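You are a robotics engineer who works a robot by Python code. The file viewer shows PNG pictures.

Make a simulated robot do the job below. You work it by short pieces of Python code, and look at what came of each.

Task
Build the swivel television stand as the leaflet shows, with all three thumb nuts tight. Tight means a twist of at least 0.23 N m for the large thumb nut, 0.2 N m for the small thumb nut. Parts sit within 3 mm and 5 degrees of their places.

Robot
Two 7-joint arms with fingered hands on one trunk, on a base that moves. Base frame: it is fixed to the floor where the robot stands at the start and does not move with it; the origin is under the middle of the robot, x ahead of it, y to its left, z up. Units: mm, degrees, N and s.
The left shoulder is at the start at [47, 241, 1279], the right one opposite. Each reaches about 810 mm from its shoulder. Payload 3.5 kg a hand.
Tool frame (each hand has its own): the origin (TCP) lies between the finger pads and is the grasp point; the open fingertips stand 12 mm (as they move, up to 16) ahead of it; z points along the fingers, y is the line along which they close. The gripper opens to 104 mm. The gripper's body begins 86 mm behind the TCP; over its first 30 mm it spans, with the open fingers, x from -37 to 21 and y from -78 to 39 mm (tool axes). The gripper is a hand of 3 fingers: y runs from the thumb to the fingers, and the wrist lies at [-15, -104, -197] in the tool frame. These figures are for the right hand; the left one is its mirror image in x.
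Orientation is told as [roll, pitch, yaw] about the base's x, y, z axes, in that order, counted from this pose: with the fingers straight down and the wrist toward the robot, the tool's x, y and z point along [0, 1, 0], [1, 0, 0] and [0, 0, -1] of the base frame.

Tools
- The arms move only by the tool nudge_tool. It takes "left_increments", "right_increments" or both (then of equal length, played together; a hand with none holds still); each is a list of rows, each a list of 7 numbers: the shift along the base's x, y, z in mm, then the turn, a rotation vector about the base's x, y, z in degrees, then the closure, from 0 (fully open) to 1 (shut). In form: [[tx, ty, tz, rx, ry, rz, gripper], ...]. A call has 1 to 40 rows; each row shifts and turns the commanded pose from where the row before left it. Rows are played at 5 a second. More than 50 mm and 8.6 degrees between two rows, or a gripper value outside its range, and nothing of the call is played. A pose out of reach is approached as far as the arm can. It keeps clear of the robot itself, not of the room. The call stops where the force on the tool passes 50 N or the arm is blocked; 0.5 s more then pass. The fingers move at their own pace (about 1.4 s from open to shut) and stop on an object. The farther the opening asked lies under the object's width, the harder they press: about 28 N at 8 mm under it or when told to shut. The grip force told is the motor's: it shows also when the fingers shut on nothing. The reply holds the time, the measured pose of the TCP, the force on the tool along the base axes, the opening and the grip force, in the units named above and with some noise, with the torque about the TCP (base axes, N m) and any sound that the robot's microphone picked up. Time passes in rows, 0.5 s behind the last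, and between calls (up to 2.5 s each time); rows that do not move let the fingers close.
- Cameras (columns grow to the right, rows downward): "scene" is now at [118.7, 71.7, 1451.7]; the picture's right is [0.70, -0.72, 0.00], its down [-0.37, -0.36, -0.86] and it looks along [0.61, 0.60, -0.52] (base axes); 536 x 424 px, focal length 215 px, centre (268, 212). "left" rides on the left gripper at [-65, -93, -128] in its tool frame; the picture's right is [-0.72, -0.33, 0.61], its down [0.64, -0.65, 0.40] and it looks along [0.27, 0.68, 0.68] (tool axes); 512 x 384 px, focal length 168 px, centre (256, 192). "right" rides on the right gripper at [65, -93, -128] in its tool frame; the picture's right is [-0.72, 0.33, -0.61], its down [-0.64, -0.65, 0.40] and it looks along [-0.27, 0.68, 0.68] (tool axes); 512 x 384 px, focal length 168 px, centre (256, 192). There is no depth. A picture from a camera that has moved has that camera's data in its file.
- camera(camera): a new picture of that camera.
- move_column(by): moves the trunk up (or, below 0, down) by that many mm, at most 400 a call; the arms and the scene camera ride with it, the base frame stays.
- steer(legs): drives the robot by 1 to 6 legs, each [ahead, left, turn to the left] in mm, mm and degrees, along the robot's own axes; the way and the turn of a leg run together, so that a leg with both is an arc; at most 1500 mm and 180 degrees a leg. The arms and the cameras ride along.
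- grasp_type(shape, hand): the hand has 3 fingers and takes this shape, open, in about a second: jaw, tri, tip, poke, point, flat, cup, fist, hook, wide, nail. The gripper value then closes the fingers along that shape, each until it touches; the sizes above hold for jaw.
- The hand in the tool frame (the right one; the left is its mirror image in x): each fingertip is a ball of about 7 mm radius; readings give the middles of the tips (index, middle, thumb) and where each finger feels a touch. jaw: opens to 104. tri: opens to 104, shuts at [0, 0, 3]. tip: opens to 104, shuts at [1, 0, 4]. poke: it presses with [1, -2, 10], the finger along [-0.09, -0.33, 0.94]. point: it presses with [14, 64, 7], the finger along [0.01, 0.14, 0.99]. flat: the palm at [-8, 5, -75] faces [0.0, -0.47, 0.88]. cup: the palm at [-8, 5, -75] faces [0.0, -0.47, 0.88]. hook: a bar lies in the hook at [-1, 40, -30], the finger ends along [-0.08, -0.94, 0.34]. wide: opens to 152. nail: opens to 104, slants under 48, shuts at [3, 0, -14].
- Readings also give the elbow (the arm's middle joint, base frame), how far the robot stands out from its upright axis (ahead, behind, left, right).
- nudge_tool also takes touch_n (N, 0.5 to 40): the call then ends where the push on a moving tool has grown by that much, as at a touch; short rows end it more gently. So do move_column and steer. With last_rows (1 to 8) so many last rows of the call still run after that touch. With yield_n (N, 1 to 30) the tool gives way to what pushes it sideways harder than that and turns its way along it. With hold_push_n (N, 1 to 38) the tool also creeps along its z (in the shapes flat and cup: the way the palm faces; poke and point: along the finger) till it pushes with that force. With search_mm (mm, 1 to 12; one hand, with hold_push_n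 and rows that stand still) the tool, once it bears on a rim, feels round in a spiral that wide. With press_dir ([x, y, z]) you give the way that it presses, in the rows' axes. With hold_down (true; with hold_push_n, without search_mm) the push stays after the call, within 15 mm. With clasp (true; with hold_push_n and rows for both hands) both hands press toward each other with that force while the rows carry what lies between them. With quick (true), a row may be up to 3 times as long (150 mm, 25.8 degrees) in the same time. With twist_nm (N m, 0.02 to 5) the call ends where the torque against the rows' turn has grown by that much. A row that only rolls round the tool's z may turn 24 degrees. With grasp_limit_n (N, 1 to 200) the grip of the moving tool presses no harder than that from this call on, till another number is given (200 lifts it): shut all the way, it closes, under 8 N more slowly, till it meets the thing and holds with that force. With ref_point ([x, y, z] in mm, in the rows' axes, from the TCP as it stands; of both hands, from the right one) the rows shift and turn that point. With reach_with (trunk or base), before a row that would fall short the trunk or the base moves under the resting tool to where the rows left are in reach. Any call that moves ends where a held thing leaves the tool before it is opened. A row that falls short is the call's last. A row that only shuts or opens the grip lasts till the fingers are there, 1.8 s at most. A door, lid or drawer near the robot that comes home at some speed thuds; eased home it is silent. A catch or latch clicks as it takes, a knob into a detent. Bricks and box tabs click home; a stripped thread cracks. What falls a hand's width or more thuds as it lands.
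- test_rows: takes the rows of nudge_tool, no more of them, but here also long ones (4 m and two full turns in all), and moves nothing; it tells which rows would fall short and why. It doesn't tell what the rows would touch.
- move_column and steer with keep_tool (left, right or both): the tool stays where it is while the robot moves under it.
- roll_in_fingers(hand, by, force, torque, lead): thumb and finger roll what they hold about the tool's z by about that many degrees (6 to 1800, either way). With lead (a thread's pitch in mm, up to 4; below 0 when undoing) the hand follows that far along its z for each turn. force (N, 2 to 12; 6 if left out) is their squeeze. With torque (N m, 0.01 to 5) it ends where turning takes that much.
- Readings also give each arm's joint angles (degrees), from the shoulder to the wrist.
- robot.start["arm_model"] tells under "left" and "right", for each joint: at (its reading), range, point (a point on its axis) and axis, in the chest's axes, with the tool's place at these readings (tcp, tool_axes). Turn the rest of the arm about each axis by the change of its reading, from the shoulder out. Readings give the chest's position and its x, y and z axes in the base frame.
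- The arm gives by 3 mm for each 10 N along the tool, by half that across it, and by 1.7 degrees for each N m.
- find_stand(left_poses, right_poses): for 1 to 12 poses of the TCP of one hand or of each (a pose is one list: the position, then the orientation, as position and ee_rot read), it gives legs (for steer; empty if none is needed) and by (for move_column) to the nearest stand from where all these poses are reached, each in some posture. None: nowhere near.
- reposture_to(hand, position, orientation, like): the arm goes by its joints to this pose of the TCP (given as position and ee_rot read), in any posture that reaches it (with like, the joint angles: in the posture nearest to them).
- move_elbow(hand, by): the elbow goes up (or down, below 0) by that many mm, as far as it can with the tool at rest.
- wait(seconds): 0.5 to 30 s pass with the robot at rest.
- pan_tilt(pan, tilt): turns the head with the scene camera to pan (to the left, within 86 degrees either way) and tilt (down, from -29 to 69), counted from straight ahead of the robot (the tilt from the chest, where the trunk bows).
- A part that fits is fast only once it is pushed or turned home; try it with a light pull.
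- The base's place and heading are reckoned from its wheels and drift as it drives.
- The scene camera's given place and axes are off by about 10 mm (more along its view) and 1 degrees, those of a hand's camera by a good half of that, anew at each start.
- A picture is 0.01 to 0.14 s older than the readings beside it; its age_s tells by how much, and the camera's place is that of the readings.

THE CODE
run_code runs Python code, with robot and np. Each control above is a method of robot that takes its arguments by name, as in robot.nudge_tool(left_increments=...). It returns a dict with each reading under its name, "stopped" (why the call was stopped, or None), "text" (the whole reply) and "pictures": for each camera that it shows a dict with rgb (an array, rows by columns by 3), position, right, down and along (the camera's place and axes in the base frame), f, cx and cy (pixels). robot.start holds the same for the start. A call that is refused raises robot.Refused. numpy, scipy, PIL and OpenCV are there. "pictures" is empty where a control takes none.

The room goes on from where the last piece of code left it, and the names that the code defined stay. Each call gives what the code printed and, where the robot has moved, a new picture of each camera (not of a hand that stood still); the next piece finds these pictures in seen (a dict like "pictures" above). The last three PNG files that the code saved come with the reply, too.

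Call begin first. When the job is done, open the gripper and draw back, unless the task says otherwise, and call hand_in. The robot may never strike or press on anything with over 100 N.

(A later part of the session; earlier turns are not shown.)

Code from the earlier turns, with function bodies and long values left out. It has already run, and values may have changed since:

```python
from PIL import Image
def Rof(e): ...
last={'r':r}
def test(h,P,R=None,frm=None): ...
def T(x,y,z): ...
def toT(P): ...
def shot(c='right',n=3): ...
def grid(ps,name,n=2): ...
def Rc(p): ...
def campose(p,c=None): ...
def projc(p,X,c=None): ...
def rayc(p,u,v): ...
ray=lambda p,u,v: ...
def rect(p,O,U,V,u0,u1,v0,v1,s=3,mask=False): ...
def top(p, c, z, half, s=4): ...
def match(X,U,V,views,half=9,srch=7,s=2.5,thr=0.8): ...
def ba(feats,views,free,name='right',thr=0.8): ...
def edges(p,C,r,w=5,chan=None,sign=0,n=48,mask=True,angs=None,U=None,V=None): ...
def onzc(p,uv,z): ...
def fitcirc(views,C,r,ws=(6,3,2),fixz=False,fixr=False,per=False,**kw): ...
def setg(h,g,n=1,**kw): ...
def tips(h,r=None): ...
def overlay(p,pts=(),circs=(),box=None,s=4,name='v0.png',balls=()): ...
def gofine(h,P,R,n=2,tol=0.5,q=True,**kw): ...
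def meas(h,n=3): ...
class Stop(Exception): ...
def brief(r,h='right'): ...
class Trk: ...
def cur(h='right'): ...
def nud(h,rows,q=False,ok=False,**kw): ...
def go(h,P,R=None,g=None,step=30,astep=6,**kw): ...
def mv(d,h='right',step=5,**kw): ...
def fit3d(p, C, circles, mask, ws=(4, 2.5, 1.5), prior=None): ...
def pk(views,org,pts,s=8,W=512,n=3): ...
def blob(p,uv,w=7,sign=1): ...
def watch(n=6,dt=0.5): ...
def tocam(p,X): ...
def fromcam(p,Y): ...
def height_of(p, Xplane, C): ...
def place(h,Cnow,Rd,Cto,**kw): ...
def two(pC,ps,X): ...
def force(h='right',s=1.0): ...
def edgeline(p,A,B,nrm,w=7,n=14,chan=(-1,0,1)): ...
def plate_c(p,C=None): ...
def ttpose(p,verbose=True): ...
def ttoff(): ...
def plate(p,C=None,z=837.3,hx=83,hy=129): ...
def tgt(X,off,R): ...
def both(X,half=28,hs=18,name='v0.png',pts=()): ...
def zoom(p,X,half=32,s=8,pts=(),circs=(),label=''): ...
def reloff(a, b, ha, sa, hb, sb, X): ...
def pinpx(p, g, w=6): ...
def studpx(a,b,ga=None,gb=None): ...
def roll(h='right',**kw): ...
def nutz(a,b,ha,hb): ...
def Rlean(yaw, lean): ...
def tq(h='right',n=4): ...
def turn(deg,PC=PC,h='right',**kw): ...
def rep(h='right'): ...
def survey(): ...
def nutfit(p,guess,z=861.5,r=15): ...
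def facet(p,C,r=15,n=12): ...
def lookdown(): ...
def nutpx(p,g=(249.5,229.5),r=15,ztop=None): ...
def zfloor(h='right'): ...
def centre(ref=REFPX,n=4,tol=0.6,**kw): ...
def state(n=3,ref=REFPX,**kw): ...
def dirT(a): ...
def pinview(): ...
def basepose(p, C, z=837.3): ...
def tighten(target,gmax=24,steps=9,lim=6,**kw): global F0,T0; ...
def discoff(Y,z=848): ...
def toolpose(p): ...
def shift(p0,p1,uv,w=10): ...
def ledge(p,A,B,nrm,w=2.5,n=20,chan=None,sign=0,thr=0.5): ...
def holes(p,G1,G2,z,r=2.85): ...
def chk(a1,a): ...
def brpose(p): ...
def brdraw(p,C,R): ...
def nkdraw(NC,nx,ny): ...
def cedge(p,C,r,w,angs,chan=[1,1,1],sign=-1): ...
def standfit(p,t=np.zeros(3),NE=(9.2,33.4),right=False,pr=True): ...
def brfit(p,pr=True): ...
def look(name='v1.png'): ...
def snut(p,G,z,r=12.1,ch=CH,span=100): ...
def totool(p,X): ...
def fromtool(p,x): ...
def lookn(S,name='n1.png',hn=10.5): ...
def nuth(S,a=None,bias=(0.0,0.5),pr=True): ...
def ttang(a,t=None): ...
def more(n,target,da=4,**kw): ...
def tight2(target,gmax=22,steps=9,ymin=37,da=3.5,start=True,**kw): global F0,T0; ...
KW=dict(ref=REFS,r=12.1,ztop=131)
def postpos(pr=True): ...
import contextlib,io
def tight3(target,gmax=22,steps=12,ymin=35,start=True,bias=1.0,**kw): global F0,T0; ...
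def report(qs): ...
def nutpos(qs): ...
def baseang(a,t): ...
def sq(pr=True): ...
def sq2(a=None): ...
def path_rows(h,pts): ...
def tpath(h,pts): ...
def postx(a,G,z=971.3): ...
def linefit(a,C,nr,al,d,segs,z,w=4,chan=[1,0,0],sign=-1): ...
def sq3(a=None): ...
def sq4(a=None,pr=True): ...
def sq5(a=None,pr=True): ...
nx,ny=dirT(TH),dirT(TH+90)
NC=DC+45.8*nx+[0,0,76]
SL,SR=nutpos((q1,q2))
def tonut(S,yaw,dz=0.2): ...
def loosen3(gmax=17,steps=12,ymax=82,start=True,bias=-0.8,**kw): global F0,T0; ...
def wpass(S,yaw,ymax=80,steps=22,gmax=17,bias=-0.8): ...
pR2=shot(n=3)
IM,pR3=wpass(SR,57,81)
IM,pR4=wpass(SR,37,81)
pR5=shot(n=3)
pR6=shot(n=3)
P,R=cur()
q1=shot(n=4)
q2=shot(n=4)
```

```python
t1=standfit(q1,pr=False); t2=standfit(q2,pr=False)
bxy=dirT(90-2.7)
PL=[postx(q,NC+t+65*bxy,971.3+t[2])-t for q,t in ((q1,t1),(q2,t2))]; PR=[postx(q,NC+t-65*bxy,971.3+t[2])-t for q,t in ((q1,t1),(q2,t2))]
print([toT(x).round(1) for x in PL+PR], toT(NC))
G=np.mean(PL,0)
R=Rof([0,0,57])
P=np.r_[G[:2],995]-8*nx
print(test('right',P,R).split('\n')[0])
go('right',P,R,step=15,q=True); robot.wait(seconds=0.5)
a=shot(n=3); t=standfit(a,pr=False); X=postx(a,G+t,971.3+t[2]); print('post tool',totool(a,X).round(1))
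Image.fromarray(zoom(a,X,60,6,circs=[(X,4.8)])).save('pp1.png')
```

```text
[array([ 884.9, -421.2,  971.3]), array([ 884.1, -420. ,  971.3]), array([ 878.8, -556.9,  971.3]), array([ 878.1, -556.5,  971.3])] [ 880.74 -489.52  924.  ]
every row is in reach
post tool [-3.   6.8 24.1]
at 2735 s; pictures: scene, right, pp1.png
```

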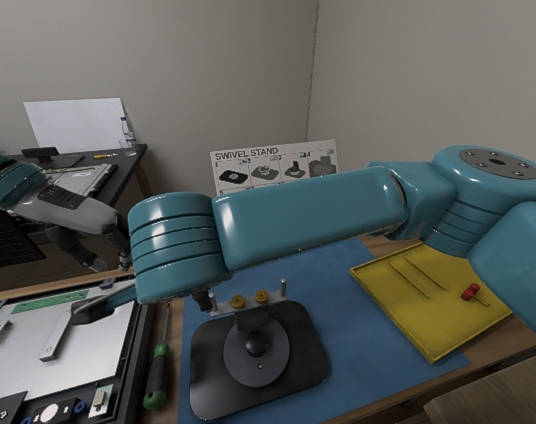

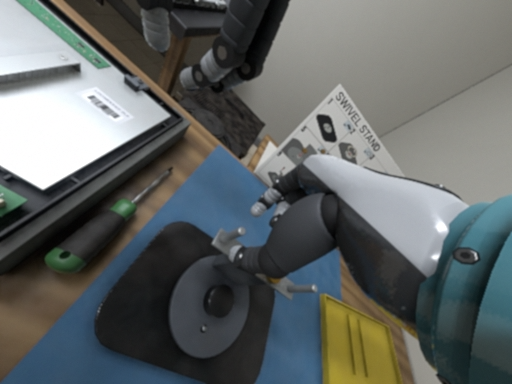

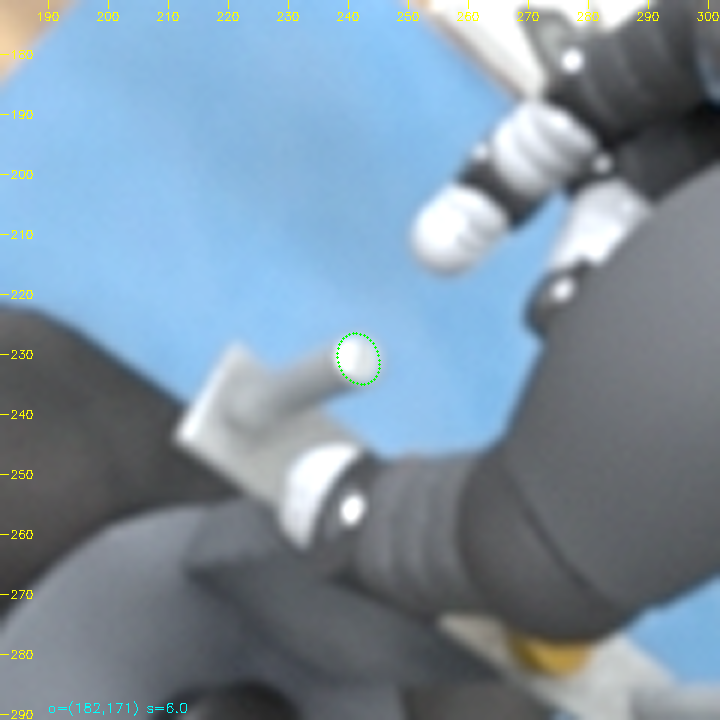

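```python
PV=[q1,q2,a]
R=cur()[1]
mv(R@np.array([-2.0,1.0,0])*[1,1,0],q=True)
P,R=cur(); go('right',np.r_[P[:2],963],R,step=5,touch_n=2,q=True); force()
a=shot(n=3); PV.append(a); b0=a
for i in range(14):
    mv(-1.2*nx,q=True); F=force(s=0.5)
    if F@nx>1.8: break
b1=shot(n=3)
print(last['r'].get('right_touch'))
grid([zoom(b0,(240,230),50,7),zoom(b1,(240,230),50,7)],'pp2.png')
```

```text
F(T) [-0.06  0.21 -0.09] Tq(T) [-0.02  0.02  0.02] pos [ 877.5 -420.8  964.9] w 39.9
  F(T) [ 0.01  0.1  -0.08] Tq(T) [-0.01  0.01  0.02] pos [ 877.4 -420.1  962.9] w 39.9
  F(T) [ 0.38 -0.22 -0.1 ] Tq(T) [-0.   -0.04  0.01] pos [ 875.7 -420.3  963.5] w 39.9
  F(T) [0.14 0.39 0.  ] Tq(T) [ 0.01 -0.03  0.  ] pos [ 873.7 -420.6  963.2] w 39.9
  F(T) [-0.22  0.    0.29] Tq(T) [-0.06 -0.01  0.01] pos [ 872.8 -420.   964.5] w 39.9
  F(T) [-0.15 -0.09  0.13] Tq(T) [-0.01 -0.03 -0.03] pos [ 871.3 -421.2  963.8] w 39.9
  F(T) [ 0.12 -0.1  -0.17] Tq(T) [ 0.02  0.01 -0.01] pos [ 870.6 -420.9  963.9] w 39.9
  F(T) [ 0.1   0.23 -0.12] Tq(T) [ 0.01  0.01 -0.02] pos [ 869.2 -419.4  963.3] w 39.9
  F(T) [-0.22 -0.08  0.39] Tq(T) [-0.   -0.01  0.02] pos [ 868.2 -419.6  962.9] w 39.9
  F(T) [ 0.63 -0.1  -0.02] Tq(T) [-0.01 -0.02 -0.01] pos [ 866.2 -421.1  964.4] w 40.0
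  F(T) [ 0.5   0.4  -0.02] Tq(T) [-0.05  0.01 -0.02] pos [ 864.7 -422.   964. ] w 40.1
  F(T) [ 1.15 -0.18  0.43] Tq(T) [ 0.   -0.02  0.01] pos [ 863.9 -420.   963.7] w 39.7
  F(T) [ 1.91 -0.33 -0.09] Tq(T) [ 0.02 -0.03 -0.04] pos [ 863.3 -419.8  963.6] w 40.5
[[0.0, 21.9, 4.1], None, None]
at 2751 s; pictures: scene, right, pp2.png
```

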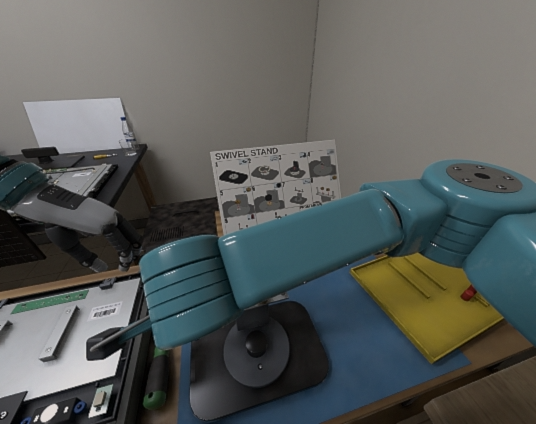

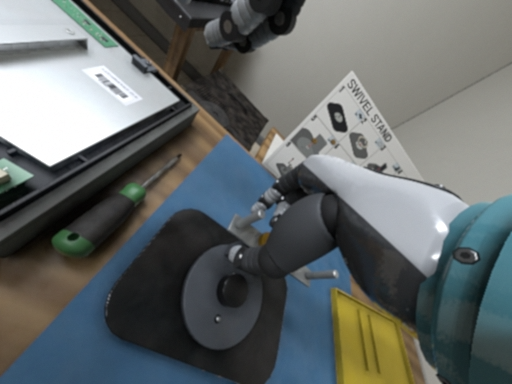

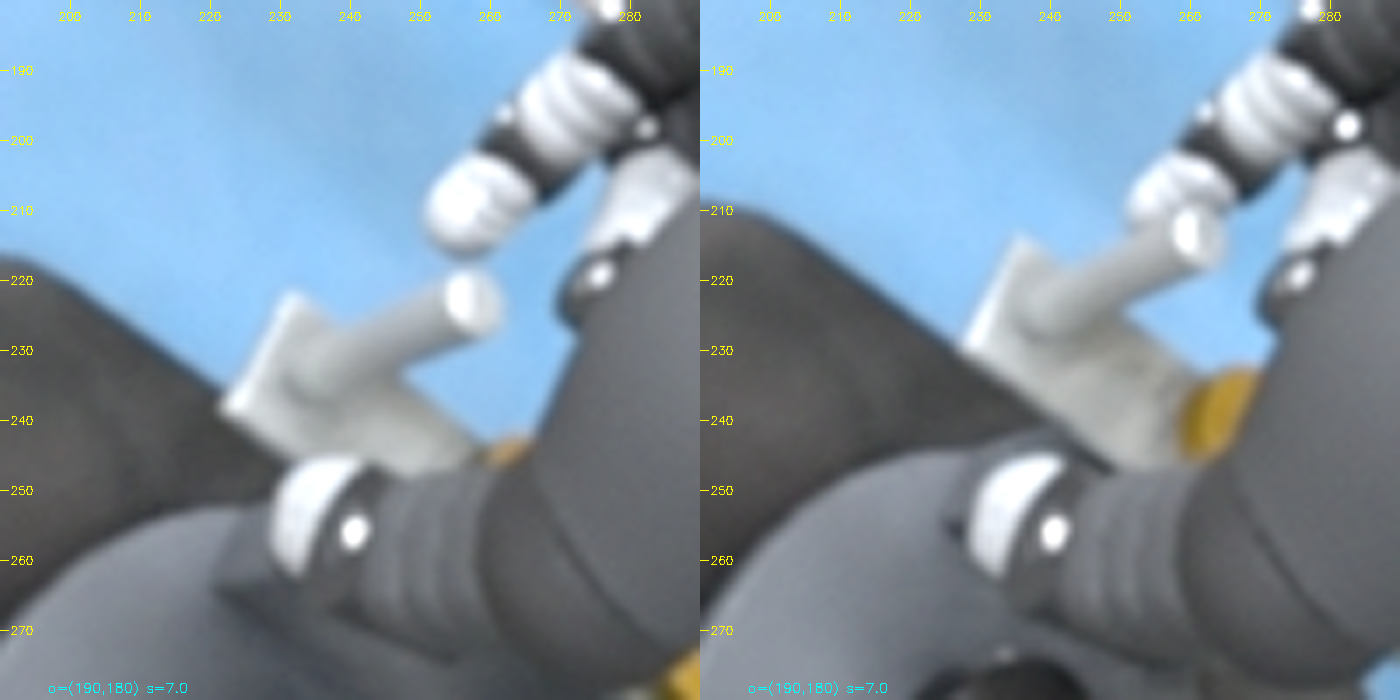

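```python
mv(10*nx,q=True); force(s=0.5)
P,R=cur(); go('right',np.r_[P[:2],1000],R,step=8,touch_n=2,q=True)
def survey():
    P,R=cur()
    if P[2]<985: go('right',np.r_[P[:2],995],R,step=8,touch_n=3,q=True)
    go('right',T(910,-515,1005),Rof([0,0,58]),step=15,q=True); robot.wait(seconds=0.5); q1=shot(n=4); postpos()
    go('right',T(940,-535,1000),Rof([0,0,58]),step=15,q=True); robot.wait(seconds=0.5); q2=shot(n=4); postpos()
    report((q1,q2))
    for q in (q1,q2):
        t=standfit(q,pr=False); A=postx(q,NC+t+66*bxy,974+t[2])-t; B=postx(q,NC+t-66*bxy,974+t[2])-t; d=A-B
        print('posts',toT(A).round(1),toT(B).round(1),'dir %.2f'%(np.degrees(np.arctan2(d[1],d[0]))-150),'mid-NC',np.array([((A+B)/2-NC)@nx,((A+B)/2-NC)@ny]).round(2),'len %.1f'%np.linalg.norm(d))
    return q1,q2
q1,q2=survey()
```

```text
F(T) [ 0.08  0.07 -0.18] Tq(T) [0. 0. 0.] pos [ 872.7 -420.3  964.5] w 39.0
   front L -13.74 R -10.96 endL 76.54 | bracket -1.94 | turntable -1.57 [-1.1 -0.  -0.7]
   front L -8.20 R -15.91 endL 75.03 | bracket -7.00 | turntable -1.90 [-0.4  0.7 -2.4]
stand shift [-1.15 -0.02 -0.73] front 9.27 left 33.34 65 14 10
circle [ 797.63 -485.92  847.27] r 5.42 n 48 views 1 mad 0.15
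turntable by hole -1.57 (r 36.3) by bracket edge -0.42 stand [-1.1 -0.  -0.7]
base [ 839.08 -487.21] heading(T) -0.85 82
  nut-model [-0.38  0.77] (0.07, 14.7)
  nut-model [0.29 0.86] (0.047, -7.6)
  nuts dir -2.727025310873387 46.0143119091517
stand shift [-0.4   0.69 -2.38] front 10.22 left 34.52 35 17 10
circle [ 798.34 -485.01  845.62] r 5.36 n 48 views 1 mad 0.10
turntable by hole -1.87 (r 36.3) by bracket edge -0.37 stand [-0.4  0.7 -2.4]
base [ 834.59 -486.28] heading(T) -1.29 58
  nut-model [0.09 0.81] (0.097, 14.4)
  nut-model [0.65 0.58] (0.083, -5.7)
  nuts dir -2.8769456282681176 46.325749294430594
posts [ 881.9 -421.1  974. ] [ 881.1 -555.2  974. ] dir -0.34 mid-NC [0.69 1.4 ] len 134.1
posts [ 881.2 -420.3  974. ] [ 880.8 -555.3  974. ] dir -0.15 mid-NC [0.15 1.72] len 135.0
at 2758 s; pictures: scene, right
```

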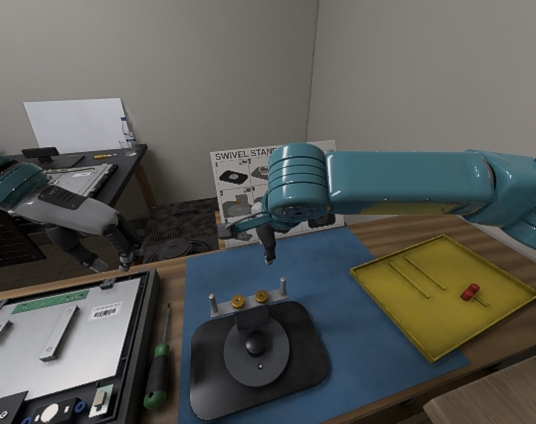

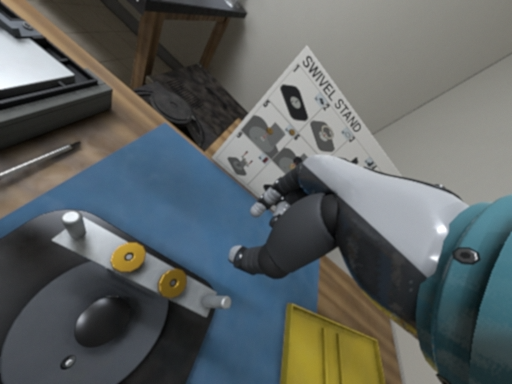

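```python
a,C=tonut(SL,59)
pL0=shot(n=3)
r=roll(by=200,force=7,torque=0.08)
setg('right',0.63,3,grasp_limit_n=8); centre(n=3,**KW); pL1=shot(n=3)
a,C=tonut(SR,59)
pR0=shot(n=3); postpos()
r=roll(by=200,force=7,torque=0.08)
setg('right',0.63,3,grasp_limit_n=8); centre(n=3,**KW); pR1=shot(n=3); postpos()
grid([zoom(p,(250,229),30,6) for p in [pL0,pL1,pR0,pR1]],'snug1.png',4)
q1,q2=survey()
```

```text
g 0.64 w 38.1 gf 0.0 [[-0.3, 26.2, 4.5], [-9.0, -3.9, -46.8], [-0.7, -26.6, 2.7]] F [-1.0, 1.1, 0.6]
[ 1.03 -1.97 13.34]
  F(T) [ 0.17 -0.16  0.17] Tq(T) [ 0.02  0.01 -0.01] pos [ 881.7 -464.6  939.7] w 38.1
   px [249.71 229.08] off [ 1.04 -1.03] facet 0.03 -14.7
   px [250.75 229.33] off [ 0.   -0.41] facet 0.04 -13.3
nut top z 940.19 resid [-0.03 -0.04] tool [-0.7  0.   0.5] px [250.8 229.2]
t 2775.8 stop: the twist at the wrist rose to the torque asked for | T [ 880.6 -465.   939.2] rot [0.0, 0.3, 59.1] F [0.0, 0.1, 0.0] Tq [-0.01, -0.01, -0.01] w 28.9 gf 0.1
   extra {'right_mean force': [0.62, 1.42, 0.25], 'fingers rolled': 135.0, 'strokes': 4}
fingers rolled: 135.0
strokes: 4
stopped: the twist at the wrist rose to the torque asked for
[[0.7, 19.8, 4.0], [-8.5, -4.3, -49.6], [0.0, -21.5, 2.2]]
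g 0.63 w 36.5 gf 0.1 [[0.2, 28.0, 3.8], [-8.9, -4.1, -47.0], [0.5, -27.7, 2.8]] F [-0.7, 0.1, 0.1]
   px [250.69 229.48] off [-0.01 -0.62] facet 0.02 -13.6
   px [250.93 228.86] off [0.06 0.21] facet 0.04 13.4
g 0.64 w 36.5 gf 0.0 [[-0.5, 26.0, 4.0], [-8.9, -4.1, -47.0], [0.5, -27.7, 2.8]] F [0.9, -0.2, -0.1]
[ 0.91 -1.48 14.21]
  F(T) [-0.36  0.5  -0.25] Tq(T) [ 0.06 -0.01  0.  ] pos [ 879.  -511.9  939. ] w 36.5
   px [249.5  229.57] off [ 1.01 -1.69] facet 0.00 0.4
   px [250.79 229.37] off [-0.05 -0.42] facet 0.02 -1.2
nut top z 941.40 resid [0.52 0.67] tool [-0.8  0.   0.6] px [250.9 229.3]
   front L -13.44 R -16.44 endL 76.86 | bracket -4.57 | turntable -1.61 [-1.1  1.1 -1.8]
t 2807.5 stop: the twist at the wrist rose to the torque asked for | T [ 878.3 -510.8  939.5] rot [0.0, -0.4, 59.1] F [-1.3, -0.2, 0.4] Tq [-0.02, 0.01, 0.01] w 38.9 gf 0.0
   extra {'fingers rolled': 144.0, 'strokes': 4}
fingers rolled: 144.0
strokes: 4
stopped: the twist at the wrist rose to the torque asked for
[[-0.1, 26.9, 4.6], [-9.1, -2.5, -47.7], [-0.5, -27.9, 3.4]]
g 0.63 w 37.7 gf 0.1 [[0.5, 26.1, 3.9], [-9.1, -2.5, -47.7], [-0.1, -28.1, 3.0]] F [-0.1, 0.8, 0.5]
   px [251.29 229.48] off [-0.54 -0.12] facet 0.03 -4.8
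   front L -13.34 R -16.62 endL 76.81 | bracket -4.72 | turntable -1.67 [-0.2  0.2 -0.5]
   front L -13.64 R -11.10 endL 76.38 | bracket -2.12 | turntable -1.51 [-1.3  1.1 -0.7]
   front L -13.40 R nan endL 76.37 | bracket nan | turntable -1.81 [-0.9  0.2 -1.8]
stand shift [-1.29  1.12 -0.73] front 7.93 left 33.56 65 15 10
circle [ 797.56 -484.83  847.27] r 5.36 n 48 views 1 mad 0.14
turntable by hole -1.48 (r 36.2) by bracket edge -0.75 stand [-1.3  1.1 -0.7]
base [ 839.46 -486.07] heading(T) -1.03 82
  nut-model [-0.46  0.85] (0.06, 13.6)
  nut-model [0.29 0.93] (0.022, -2.7)
  nuts dir -2.629176459974161 46.01570331403707
stand shift [-0.89  0.24 -1.8 ] front 10.34 left 34.57 34 15 10
circle [ 797.91 -485.52  846.2 ] r 5.41 n 45 views 1 mad 0.14
turntable by hole -1.80 (r 36.2) by bracket edge -0.64 stand [-0.9  0.2 -1.8]
base [ 834.22 -486.77] heading(T) -1.30 57
  nut-model [-0.02  0.88] (0.105, 14.1)
  nut-model [0.64 0.84] (0.093, -2.4)
  nuts dir -2.7384425242279633 46.13772041855216
posts [ 882.1 -421.2  974. ] [ 880.6 -555.1  974. ] dir -0.67 mid-NC [0.55 1.36] len 133.9
posts [ 882.9 -421.9  974. ] [ 880.2 -555.   974. ] dir -1.15 mid-NC [0.76 1.1 ] len 133.1
at 2814 s; pictures: scene, snug1.png
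```

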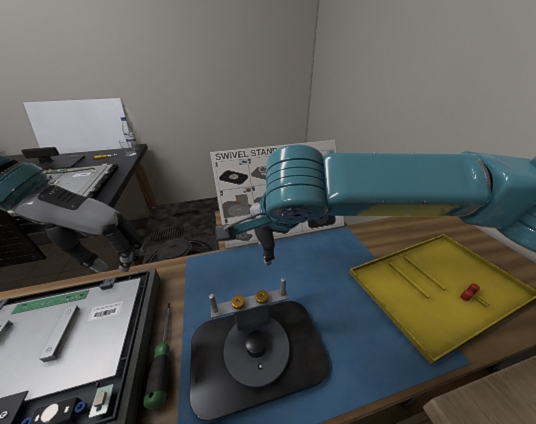

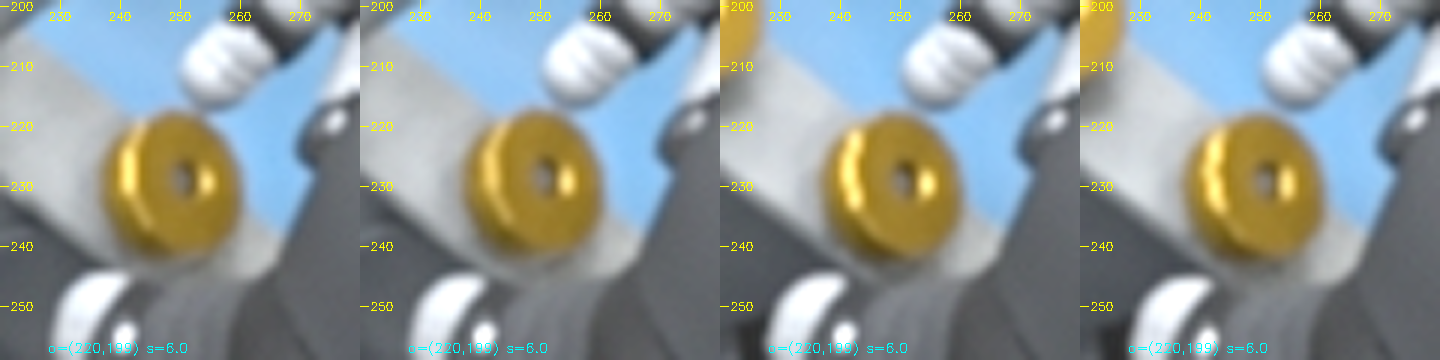

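```python
def tpass(S,yaw,target=0.27,ymin=37,steps=24,gmax=17,bias=0.8):
    setg('right',0.62,2,grasp_limit_n=8)
    P,R=cur(); go('right',P,Rof([0,0,yaw]),astep=5,q=True)
    with contextlib.redirect_stdout(io.StringIO()): p=centre(n=6,tol=0.5,**KW)
    a,C=nuth(S,bias=(0,0))
    buf=io.StringIO()
    try:
        with contextlib.redirect_stdout(buf): IM,t=tight3(target,gmax=gmax,steps=steps,ymin=ymin,bias=bias,**KW)
    finally:
        print('\n'.join(l for l in buf.getvalue().split('\n') if not l.startswith('     ')))
    setg('right',0.62,4,grasp_limit_n=8)
    P,R=cur(); go('right',P,Rof([0,0,58]),astep=5,q=True)
    with contextlib.redirect_stdout(io.StringIO()): p=centre(n=5,**KW)
    return IM,shot(n=3)
a,C=tonut(SR,58); pa=shot(n=3)
IM,pb=tpass(SR,72)
grid([zoom(p,(250,229),30,6) for p in [pa,IM[1],IM[-1],pb]],'t1.png',4)
```

```text
g 0.64 w 37.7 gf 0.1 [[0.5, 26.1, 3.9], [-9.1, -2.5, -47.7], [-0.1, -28.1, 3.0]] F [0.5, 0.3, -0.5]
[ 1.38 -0.79 14.09]
  F(T) [ 0.5  -0.21 -0.15] Tq(T) [-0.02 -0.02  0.01] pos [ 878.9 -510.9  939.3] w 37.7
   px [250.31 228.48] off [0.77 0.09] facet 0.03 -4.7
   px [250.24 228.51] off [ 0.83 -0.01] facet 0.03 -3.2
   px [250.19 229.47] off [ 0.44 -1.03] facet 0.04 -1.3
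   px [250.9  228.84] off [0.09 0.21] facet 0.01 -1.8
nut top z 941.18 resid [0.58 0.73] tool [-0.7  0.7  0.6] px [251.1 228.7]
g 0.62 w 38.6 gf 0.1 [[0.5, 27.1, 3.7], [-9.1, -2.5, -47.7], [-0.1, -28.1, 3.0]] F [-0.5, -0.6, 0.6]
nut top z 941.97 resid [0.45 0.99] tool [-0.3 -0.3 -0. ] px [250.8 229.1]
free [-0.    0.01  0.01] [ 0.11 -0.04  0.04]
g 0.92 w 21.5 gf 7.9 [[0.4, 16.2, 3.5], [-8.2, -2.9, -57.7], [0.1, -18.9, 3.1]] F [1.0, 1.0, 0.8]
[[-0.2, 12.1, 4.3], None, [-0.5, -13.1, 2.9]]
yaw 72.1 z 938.2 Tz -0.009 Ftool [-0.2  2.4 -0. ] off [-0.1 -0.6] w 21.5 gf 8.2 [0.4, 16.2, 3.5] [0.1, -18.9, 3.1]
g 0.92 w 19.8 gf 7.9 [[0.4, 16.2, 3.5], [-7.8, -1.9, -59.3], [0.3, -17.9, 2.7]] F [1.3, 1.8, 0.3]
yaw 72.1 z 938.9 Tz 0.021 Ftool [ 0.5  1.5 -0.1] off [-0.6 -0.7] w 19.8 gf 7.9 [1.6, 15.1, 3.8] [-0.2, -19.5, 2.7]
yaw 69.2 z 938.9 Tz 0.015 Ftool [ 0.3  0.7 -0. ] off [-0.6 -1.1] w 19.6 gf 7.5 [1.6, 15.1, 3.8] [-0.2, -19.5, 2.7]
yaw 65.8 z 939.0 Tz -0.044 Ftool [0.6 3.  0. ] off [-1.  -0.6] w 18.5 gf 17.0 [0.3, 16.4, 4.0] [0.9, -17.4, 1.7]
yaw 62.8 z 938.8 Tz -0.066 Ftool [ 1.1  1.2 -0.1] off [-1.2 -0.7] w 18.6 gf 16.5 [0.3, 16.4, 4.0] [0.1, -17.1, 2.2]
yaw 60.2 z 937.7 Tz -0.025 Ftool [ 1.   1.2 -0.1] off [-1.4 -1.1] w 19.0 gf 16.3 [-0.5, 15.6, 3.6] [-0.5, -16.8, 1.6]
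yaw 57.1 z 938.4 Tz 0.012 Ftool [-0.5  0.3 -0.3] off [-0.9 -1.6] w 17.4 gf 16.6 [1.7, 14.7, 4.1] [-0.7, -17.3, 1.8]
yaw 54.3 z 939.0 Tz 0.095 Ftool [-0.   0.2 -0.1] off [-1.4 -1.2] w 17.3 gf 17.4 [0.8, 14.4, 4.0] [-0.7, -17.3, 1.8]
yaw 51.5 z 939.0 Tz 0.097 Ftool [-0.1  0.1 -0. ] off [-1.4 -1.2] w 17.1 gf 17.5 [0.8, 14.4, 4.0] [-0.7, -17.3, 1.8]
yaw 48.4 z 939.4 Tz 0.121 Ftool [-0.2  0.2  0.2] off [-1.5 -1.7] w 17.1 gf 17.2 [0.8, 14.4, 4.0] [-0.2, -17.0, 1.3]
yaw 46.3 z 939.1 Tz 0.149 Ftool [-0.1  0.   0.2] off [-1.6 -1.6] w 17.1 gf 16.1 [0.8, 14.4, 4.0] [-0.2, -17.0, 1.3]
yaw 44.6 z 939.2 Tz 0.161 Ftool [-0.2  0.1  0.2] off [-1.5 -1.8] w 17.1 gf 17.1 [0.8, 14.4, 4.0] [0.3, -16.6, 2.0]
yaw 42.5 z 937.6 Tz 0.175 Ftool [ 1.4  0.3 -0. ] off [-0.9 -1.8] w 17.1 gf 17.0 [0.8, 14.4, 4.0] [0.3, -16.6, 2.0]
yaw 40.2 z 937.8 Tz 0.155 Ftool [ 1.4  2.4 -0.2] off [-1.4 -2.3] w 16.4 gf 17.0 [0.8, 14.4, 4.0] [0.7, -18.2, 2.7]
yaw 38.5 z 938.2 Tz 0.167 Ftool [ 0.2  0.7 -0. ] off [-1.5 -2.3] w 16.6 gf 17.2 [0.2, 13.9, 3.9] [0.7, -18.2, 2.7]

g 0.62 w 39.2 gf 0.1 [[-0.7, 26.8, 4.1], [-9.6, -4.0, -47.3], [-0.1, -28.1, 2.6]] F [0.4, -0.1, -1.0]
at 2880 s; pictures: scene, right, t1.png
```

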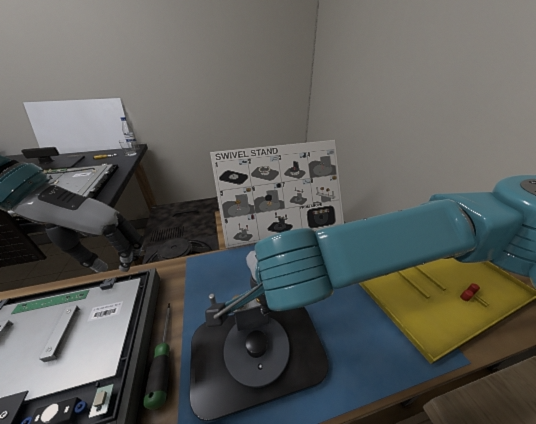

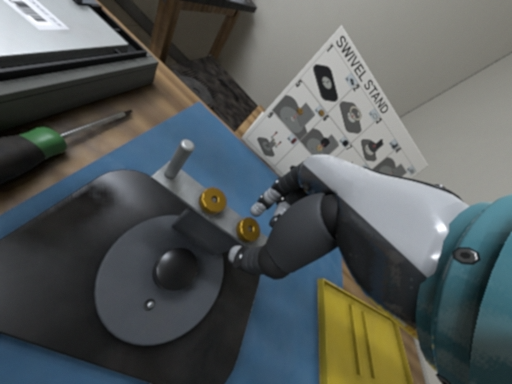

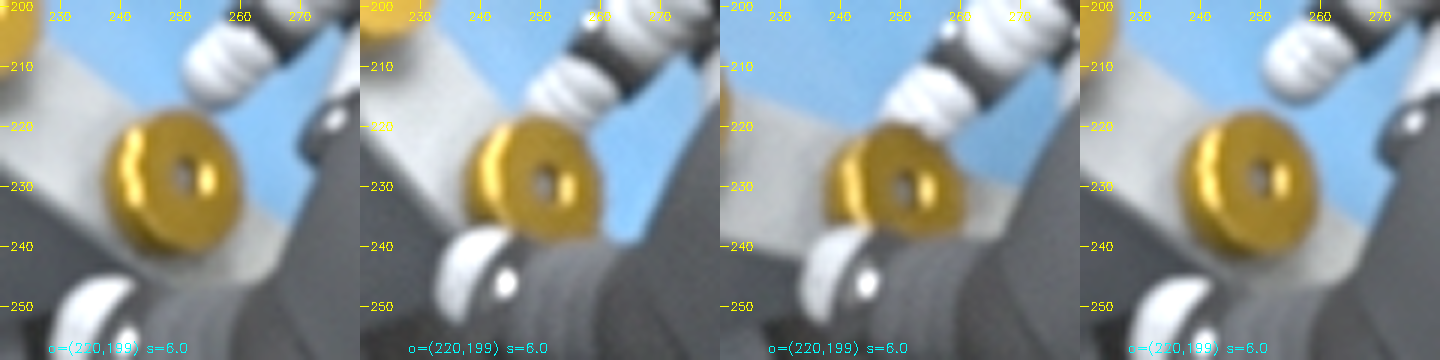

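```python
a,C=tonut(SL,58); pa=shot(n=3)
IM,pb=tpass(SL,62)
grid([zoom(p,(250,229),30,6) for p in [pa,IM[1],IM[-1],pb]],'t2.png',4)
```

```text
g 0.64 w 37.9 gf 0.1 [[-0.1, 26.0, 3.5], [-9.6, -4.0, -47.3], [-0.3, -27.1, 3.0]] F [0.3, -1.0, 0.3]
[ 2.42 -1.79 12.81]
  F(T) [0.17 0.02 0.48] Tq(T) [-0.01  0.    0.01] pos [ 882.2 -465.8  939.6] w 37.8
   px [249.39 230.04] off [ 0.9  -2.26] facet 0.03 -11.9
   px [250.35 230.12] off [ 0.01 -1.54] facet 0.01 -10.7
   px [250.27 227.92] off [1.06 0.63] facet 0.02 14.2
   px [251.   230.18] off [-0.59 -1.07] facet 0.02 12.4
   px [251.1  228.18] off [0.2  1.05] facet 0.00 -10.2
   px [251.24 229.85] off [-0.66 -0.54] facet 0.04 -12.0
nut top z 939.63 resid [-0.18 -0.22] tool [-1.4  1.8  1.6] px [251.4 228.5]
g 0.62 w 39.0 gf 0.1 [[-0.3, 26.9, 4.0], [-9.6, -4.0, -47.3], [0.1, -27.8, 3.2]] F [0.2, -0.3, -0.6]
nut top z 939.52 resid [0.   0.01] tool [-1.7  1.7  1.9] px [251.3 228.8]
free [0.   0.01 0.01] [-0.02 -0.08  0.01]
g 0.92 w 21.4 gf 7.9 [[0.5, 17.5, 3.6], [-9.1, -4.5, -56.0], [0.4, -16.9, 1.7]] F [2.0, 3.0, 0.1]
[[0.8, 11.6, 4.6], None, [-1.4, -11.6, 1.8]]
yaw 62.2 z 939.6 Tz -0.029 Ftool [-0.1  3.2 -0. ] off [-0.3 -1. ] w 21.4 gf 8.5 [0.5, 17.5, 3.6] [0.4, -16.9, 1.7]
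g 0.92 w 20.3 gf 17.0 [[-0.2, 16.2, 3.9], [-8.4, -1.5, -57.5], [-0.3, -16.1, 1.8]] F [1.4, 2.8, 0.5]
yaw 62.0 z 939.5 Tz -0.062 Ftool [ 0.2  3.  -0.1] off [-0.3 -1.1] w 20.2 gf 16.8 [-0.2, 16.2, 3.9] [-0.3, -16.1, 1.8]
yaw 59.2 z 939.2 Tz -0.035 Ftool [ 2.1  3.3 -0.1] off [-0.4 -0.8] w 20.3 gf 16.7 [-0.2, 16.2, 3.9] [-0.3, -16.1, 1.8]
yaw 56.3 z 939.5 Tz 0.025 Ftool [1.9 3.3 0.1] off [-0.6 -1.2] w 20.2 gf 17.3 [-0.2, 16.2, 3.9] [-0.5, -16.2, 2.4]
yaw 53.3 z 939.7 Tz 0.034 Ftool [-0.2  2.9 -0.1] off [-0.1 -1.7] w 19.6 gf 16.8 [1.5, 15.7, 4.1] [-0.2, -16.4, 1.9]
yaw 50.4 z 940.1 Tz 0.136 Ftool [-0.1  1.4 -0.1] off [-0.1 -1.9] w 19.4 gf 17.3 [-0.7, 14.3, 4.3] [0.8, -16.8, 1.9]
yaw 48.6 z 940.3 Tz 0.127 Ftool [ 0.2  0.4 -0.1] off [-0.3 -1.8] w 18.3 gf 16.6 [-0.2, 15.2, 3.9] [-0.1, -17.8, 1.8]
yaw 46.4 z 940.3 Tz 0.135 Ftool [0.3 0.1 0.1] off [-0.5 -1.8] w 18.4 gf 17.0 [-0.2, 15.2, 3.9] [-0.1, -17.8, 1.8]
yaw 44.5 z 940.4 Tz 0.166 Ftool [0.3 2.5 0.1] off [-0.4 -1.6] w 18.3 gf 17.2 [-0.1, 16.2, 3.5] [-0.2, -16.4, 2.6]
yaw 42.3 z 940.7 Tz 0.161 Ftool [-0.5  0.3  0.2] off [-0.3 -2.1] w 18.3 gf 17.0 [0.1, 14.9, 4.6] [-0.6, -17.5, 1.9]
yaw 40.6 z 939.8 Tz 0.160 Ftool [-0.4 -0.1  0.5] off [-0.1 -2.6] w 18.2 gf 17.3 [0.1, 14.9, 4.6] [-0.6, -17.5, 1.9]
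yaw 38.4 z 939.9 Tz 0.159 Ftool [-0.   0.3  0.4] off [ 0.1 -2.8] w 18.2 gf 17.1 [0.1, 14.9, 4.6] [-0.6, -17.5, 1.9]

g 0.62 w 38.8 gf 0.0 [[-0.3, 26.7, 3.4], [-9.2, -3.0, -47.2], [0.3, -27.3, 3.1]] F [0.1, -0.7, -0.5]
at 2940 s; pictures: scene, right, t2.png
```

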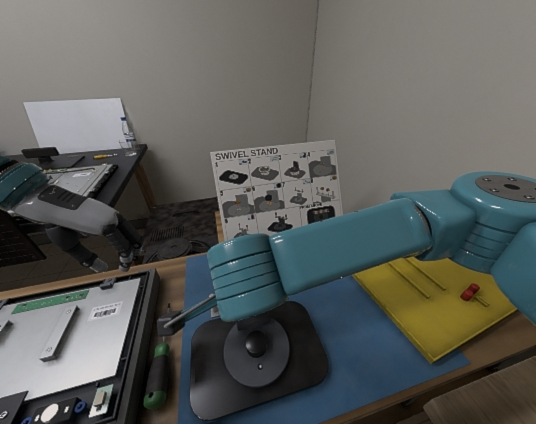

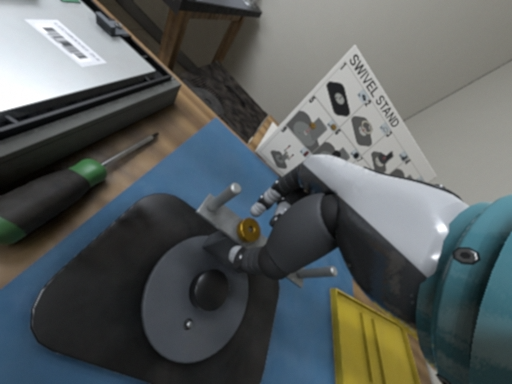

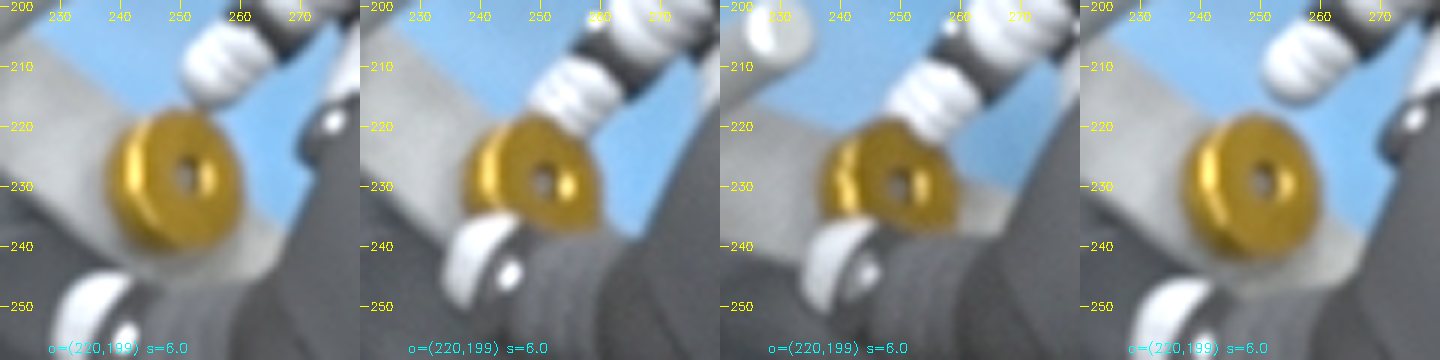

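```python
a,C=nuth(SL,bias=(0,0)); x=totool(a,C)
mv([0,0,-(x[2]+0.3)],step=1.5,q=True); force(s=0.5); nuth(SL,bias=(0,0))
pa=shot(n=3)
IM,pb=tpass(SL,81,target=0.27)
grid([zoom(p,(250,229),30,6) for p in [pa,IM[1],IM[-1],pb]],'t3.png',4)
```

```text
nut top z 939.98 resid [-0.16 -0.19] tool [-1.1  0.2  1.2] px [250.8 229.5]
  F(T) [-0.18  0.29 -0.39] Tq(T) [-0.01  0.02 -0.03] pos [ 881.4 -464.4  938.5] w 38.8
nut top z 939.99 resid [-0.26 -0.32] tool [-1.  -0.1 -0.8] px [251.8 229.1]
g 0.62 w 38.8 gf 0.1 [[-0.3, 26.7, 3.4], [-9.2, -3.0, -47.2], [0.3, -27.3, 3.1]] F [-0.4, 0.1, -0.1]
nut top z 940.65 resid [0.05 0.18] tool [-0.5  0.3  0.4] px [250.9 228.9]
free [-0.01 -0.    0.01] [ 0.   -0.08 -0.05]
g 0.92 w 15.2 gf 8.0 [[-0.9, 16.2, 5.4], [-8.0, -2.7, -54.5], [-0.4, -17.8, 2.9]] F [0.4, 2.3, -0.7]
[[-1.3, 11.2, 4.6], None, [0.4, -11.4, 2.7]]
yaw 81.1 z 938.5 Tz 0.003 Ftool [-0.   2.5 -0.2] off [ 0.1 -0.6] w 15.2 gf 8.2 [-0.9, 16.2, 5.4] [-0.4, -17.8, 2.9]
g 0.92 w 14.3 gf 17.7 [[-0.4, 14.7, 4.7], [-8.2, -2.3, -59.7], [0.1, -17.3, 2.5]] F [-0.1, 3.3, -0.7]
yaw 81.1 z 938.4 Tz 0.036 Ftool [-0.   2.6  0.1] off [-0.  -0.6] w 14.2 gf 16.7 [-0.4, 14.7, 4.7] [0.1, -17.3, 2.5]
yaw 78.2 z 938.3 Tz 0.080 Ftool [ 1.3  2.6 -0. ] off [ 0.2 -0.7] w 14.9 gf 17.4 [1.0, 15.2, 3.6] [0.1, -16.5, 3.6]
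yaw 75.2 z 938.3 Tz 0.148 Ftool [-0.9  2.6 -0.1] off [ 0.1 -0.8] w 14.9 gf 17.2 [1.0, 15.2, 3.6] [-0.3, -16.7, 2.8]
yaw 73.4 z 938.3 Tz 0.198 Ftool [-0.3  3.5  0. ] off [-0.1 -0.8] w 15.0 gf 17.1 [-0.2, 14.8, 4.1] [-0.3, -16.7, 2.8]
yaw 72.4 z 939.4 Tz 0.204 Ftool [-0.5  1.   0.1] off [ 0.1 -1.1] w 15.1 gf 17.2 [-0.2, 14.8, 4.1] [0.1, -18.1, 3.4]
yaw 70.8 z 939.4 Tz 0.187 Ftool [-0.   0.5 -0.1] off [ 0.3 -1.2] w 15.6 gf 16.9 [-0.2, 14.8, 4.1] [-0.1, -18.6, 3.0]
yaw 68.8 z 938.6 Tz 0.208 Ftool [ 1.7  1.4 -0. ] off [ 0.6 -1.2] w 15.7 gf 16.8 [1.3, 14.9, 4.4] [-0.1, -18.6, 3.0]
yaw 67.6 z 938.9 Tz 0.185 Ftool [-0.   0.5 -0. ] off [ 0.7 -1.9] w 15.2 gf 16.6 [1.3, 14.9, 4.4] [0.7, -18.3, 2.8]
yaw 65.4 z 938.7 Tz 0.206 Ftool [-0.5  0.4  0. ] off [ 0.5 -2. ] w 15.2 gf 16.6 [0.8, 14.1, 4.1] [0.7, -18.3, 2.8]
yaw 64.3 z 938.7 Tz 0.214 Ftool [-1.2  0.1 -0.1] off [ 0.5 -1.9] w 15.3 gf 16.9 [0.8, 14.1, 4.1] [0.5, -17.7, 2.7]
yaw 62.9 z 938.6 Tz 0.188 Ftool [-2.9 -1.  -0.5] off [ 0.4 -2.1] w 15.3 gf 17.4 [0.8, 14.1, 4.1] [0.5, -17.7, 2.7]
yaw 62.6 z 939.0 Tz 0.187 Ftool [-1.   0.3 -0. ] off [ 0.8 -2. ] w 15.3 gf 17.4 [0.8, 14.1, 4.1] [1.0, -17.8, 2.9]
yaw 60.6 z 939.0 Tz 0.222 Ftool [-0.2  2.6  0.1] off [ 0.6 -1.9] w 15.3 gf 17.1 [1.1, 14.6, 4.0] [1.0, -17.8, 2.9]
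yaw 59.4 z 939.0 Tz 0.235 Ftool [0.  0.2 0.1] off [ 0.7 -2. ] w 15.3 gf 17.5 [0.8, 14.8, 4.8] [1.0, -17.8, 2.9]
yaw 57.7 z 939.0 Tz 0.242 Ftool [-0.6  0.2  0.1] off [ 0.7 -2.1] w 15.3 gf 17.5 [0.8, 14.8, 4.8] [1.4, -17.9, 3.2]
yaw 56.7 z 939.0 Tz 0.252 Ftool [-0.5  0.  -0.1] off [ 0.7 -2.1] w 15.3 gf 17.4 [0.8, 14.8, 4.8] [1.4, -17.9, 3.2]
yaw 55.7 z 939.0 Tz 0.274 Ftool [-0.4  0.4 -0.1] off [ 0.8 -2. ] w 15.3 gf 16.8 [0.8, 14.8, 4.8] [1.4, -17.9, 3.2]

g 0.62 w 39.3 gf 0.0 [[0.6, 27.5, 4.6], [-9.2, -3.6, -47.6], [-0.3, -28.9, 3.7]] F [0.2, 0.4, 1.0]
at 3008 s; pictures: scene, t3.png
```

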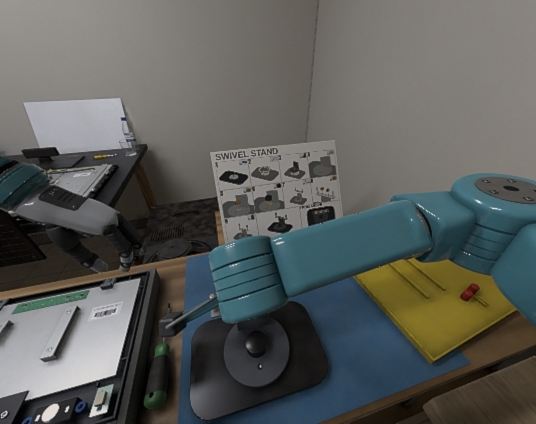

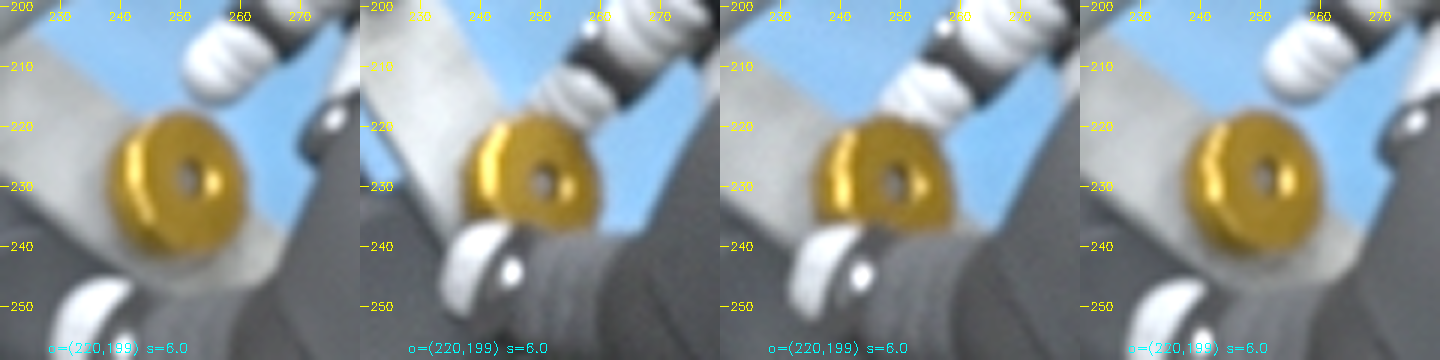

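```python
a,C=tonut(SR,58); x=totool(a,C)
if abs(x[2]+0.2)>0.8: mv([0,0,-(x[2]+0.2)],step=1.5,q=True); force(s=0.5); nuth(SR,bias=(0,0))
pa=shot(n=3)
IM,pb=tpass(SR,76,target=0.285)
grid([zoom(p,(250,229),30,6) for p in [pa,IM[1],IM[-1],pb]],'t4.png',4)
```

```text
g 0.64 w 38.1 gf 0.0 [[0.4, 26.3, 3.9], [-9.2, -3.6, -47.6], [-0.6, -26.9, 2.6]] F [-0.3, -0.4, 0.0]
[ 1.03 -2.38 13.25]
  F(T) [ 0.18 -0.21  0.26] Tq(T) [ 0.02 -0.01 -0.02] pos [ 878.9 -511.3  938.3] w 37.8
   px [249.24 229.16] off [ 1.42 -1.49] facet 0.04 -6.1
   px [250.1  229.46] off [ 0.53 -1.09] facet 0.02 -2.5
   px [251.11 228.71] off [-0.04  0.51] facet 0.01 -4.8
nut top z 940.96 resid [0.25 0.32] tool [-1.2  1.4  1.3] px [251.2 228.6]
  F(T) [-0.18 -0.06  0.04] Tq(T) [0.   0.   0.01] pos [ 877.5 -508.2  937.7] w 37.8
nut top z 941.18 resid [0.24 0.3 ] tool [-2.1  1.2 -1.2] px [253.3 228.7]
g 0.62 w 39.1 gf 0.0 [[-0.1, 26.4, 3.8], [-8.4, -4.4, -46.9], [0.7, -28.7, 3.3]] F [0.7, -0.4, -1.0]
nut top z 941.88 resid [0.17 0.45] tool [ 0.4 -0.7 -0.4] px [250.4 228.9]
free [0.01 0.   0.  ] [ 0.02 -0.06 -0.12]
g 0.92 w 21.2 gf 7.6 [[-0.1, 16.9, 3.7], [-9.1, -4.4, -56.8], [-0.3, -18.0, 3.6]] F [-0.8, -0.3, 0.1]
[[-0.3, 12.8, 4.3], None, [1.5, -12.2, 3.1]]
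yaw 75.9 z 938.0 Tz 0.033 Ftool [ 0.2 -0.  -0. ] off [0.2 0.1] w 21.2 gf 7.7 [-0.1, 16.9, 3.7] [-0.3, -18.0, 3.6]
g 0.92 w 19.7 gf 17.2 [[0.9, 15.4, 3.3], [-9.6, -2.0, -58.8], [-0.9, -16.7, 2.9]] F [0.1, -1.2, 0.9]
yaw 76.0 z 938.1 Tz 0.059 Ftool [ 0.4 -0.7 -0.1] off [0.3 0.3] w 19.3 gf 16.6 [0.9, 15.4, 3.3] [0.0, -17.2, 3.5]
yaw 73.4 z 938.0 Tz 0.118 Ftool [-0.3 -0.   0.1] off [0.4 0.6] w 19.0 gf 17.0 [0.8, 17.5, 3.8] [0.4, -16.7, 2.8]
yaw 70.3 z 937.4 Tz 0.106 Ftool [-3.2 -1.4 -0.3] off [1.1 0.3] w 19.2 gf 17.0 [1.3, 16.3, 3.9] [-0.4, -16.9, 3.1]
yaw 69.7 z 937.9 Tz 0.063 Ftool [-5.2 -2.2 -0.4] off [2.4 0.7] w 19.3 gf 17.2 [-1.0, 16.1, 4.0] [1.5, -16.4, 3.3]
yaw 69.3 z 938.0 Tz 0.041 Ftool [-4.6 -0.7 -0.1] off [2.4 0.6] w 18.9 gf 16.8 [-1.0, 16.1, 4.0] [-0.1, -16.4, 3.4]
yaw 68.6 z 937.9 Tz 0.017 Ftool [-2.3 -1.6 -0.2] off [2.4 0.4] w 18.9 gf 17.0 [-1.0, 16.1, 4.0] [-0.1, -16.4, 3.4]
yaw 68.6 z 938.0 Tz 0.036 Ftool [-2.5 -0.   0. ] off [2.4 0.8] w 19.1 gf 17.3 [-1.0, 16.1, 4.0] [-0.1, -16.4, 3.4]
yaw 68.2 z 937.9 Tz 0.049 Ftool [-2.6 -1.2 -0. ] off [2.4 0.6] w 19.1 gf 16.9 [-1.0, 16.1, 4.0] [-0.1, -16.4, 3.4]
yaw 67.7 z 939.2 Tz 0.021 Ftool [-1.7 -0.3 -0.2] off [ 3.2 -0. ] w 18.7 gf 8.0 [-0.1, 16.2, 4.2] [-0.7, -16.8, 2.7]

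g 0.62 w 37.7 gf 0.1 [[-0.4, 26.9, 3.9], [-9.1, -4.0, -47.3], [0.0, -28.5, 3.1]] F [-1.2, 0.7, 0.6]
at 3060 s; pictures: scene, right, t4.png
```

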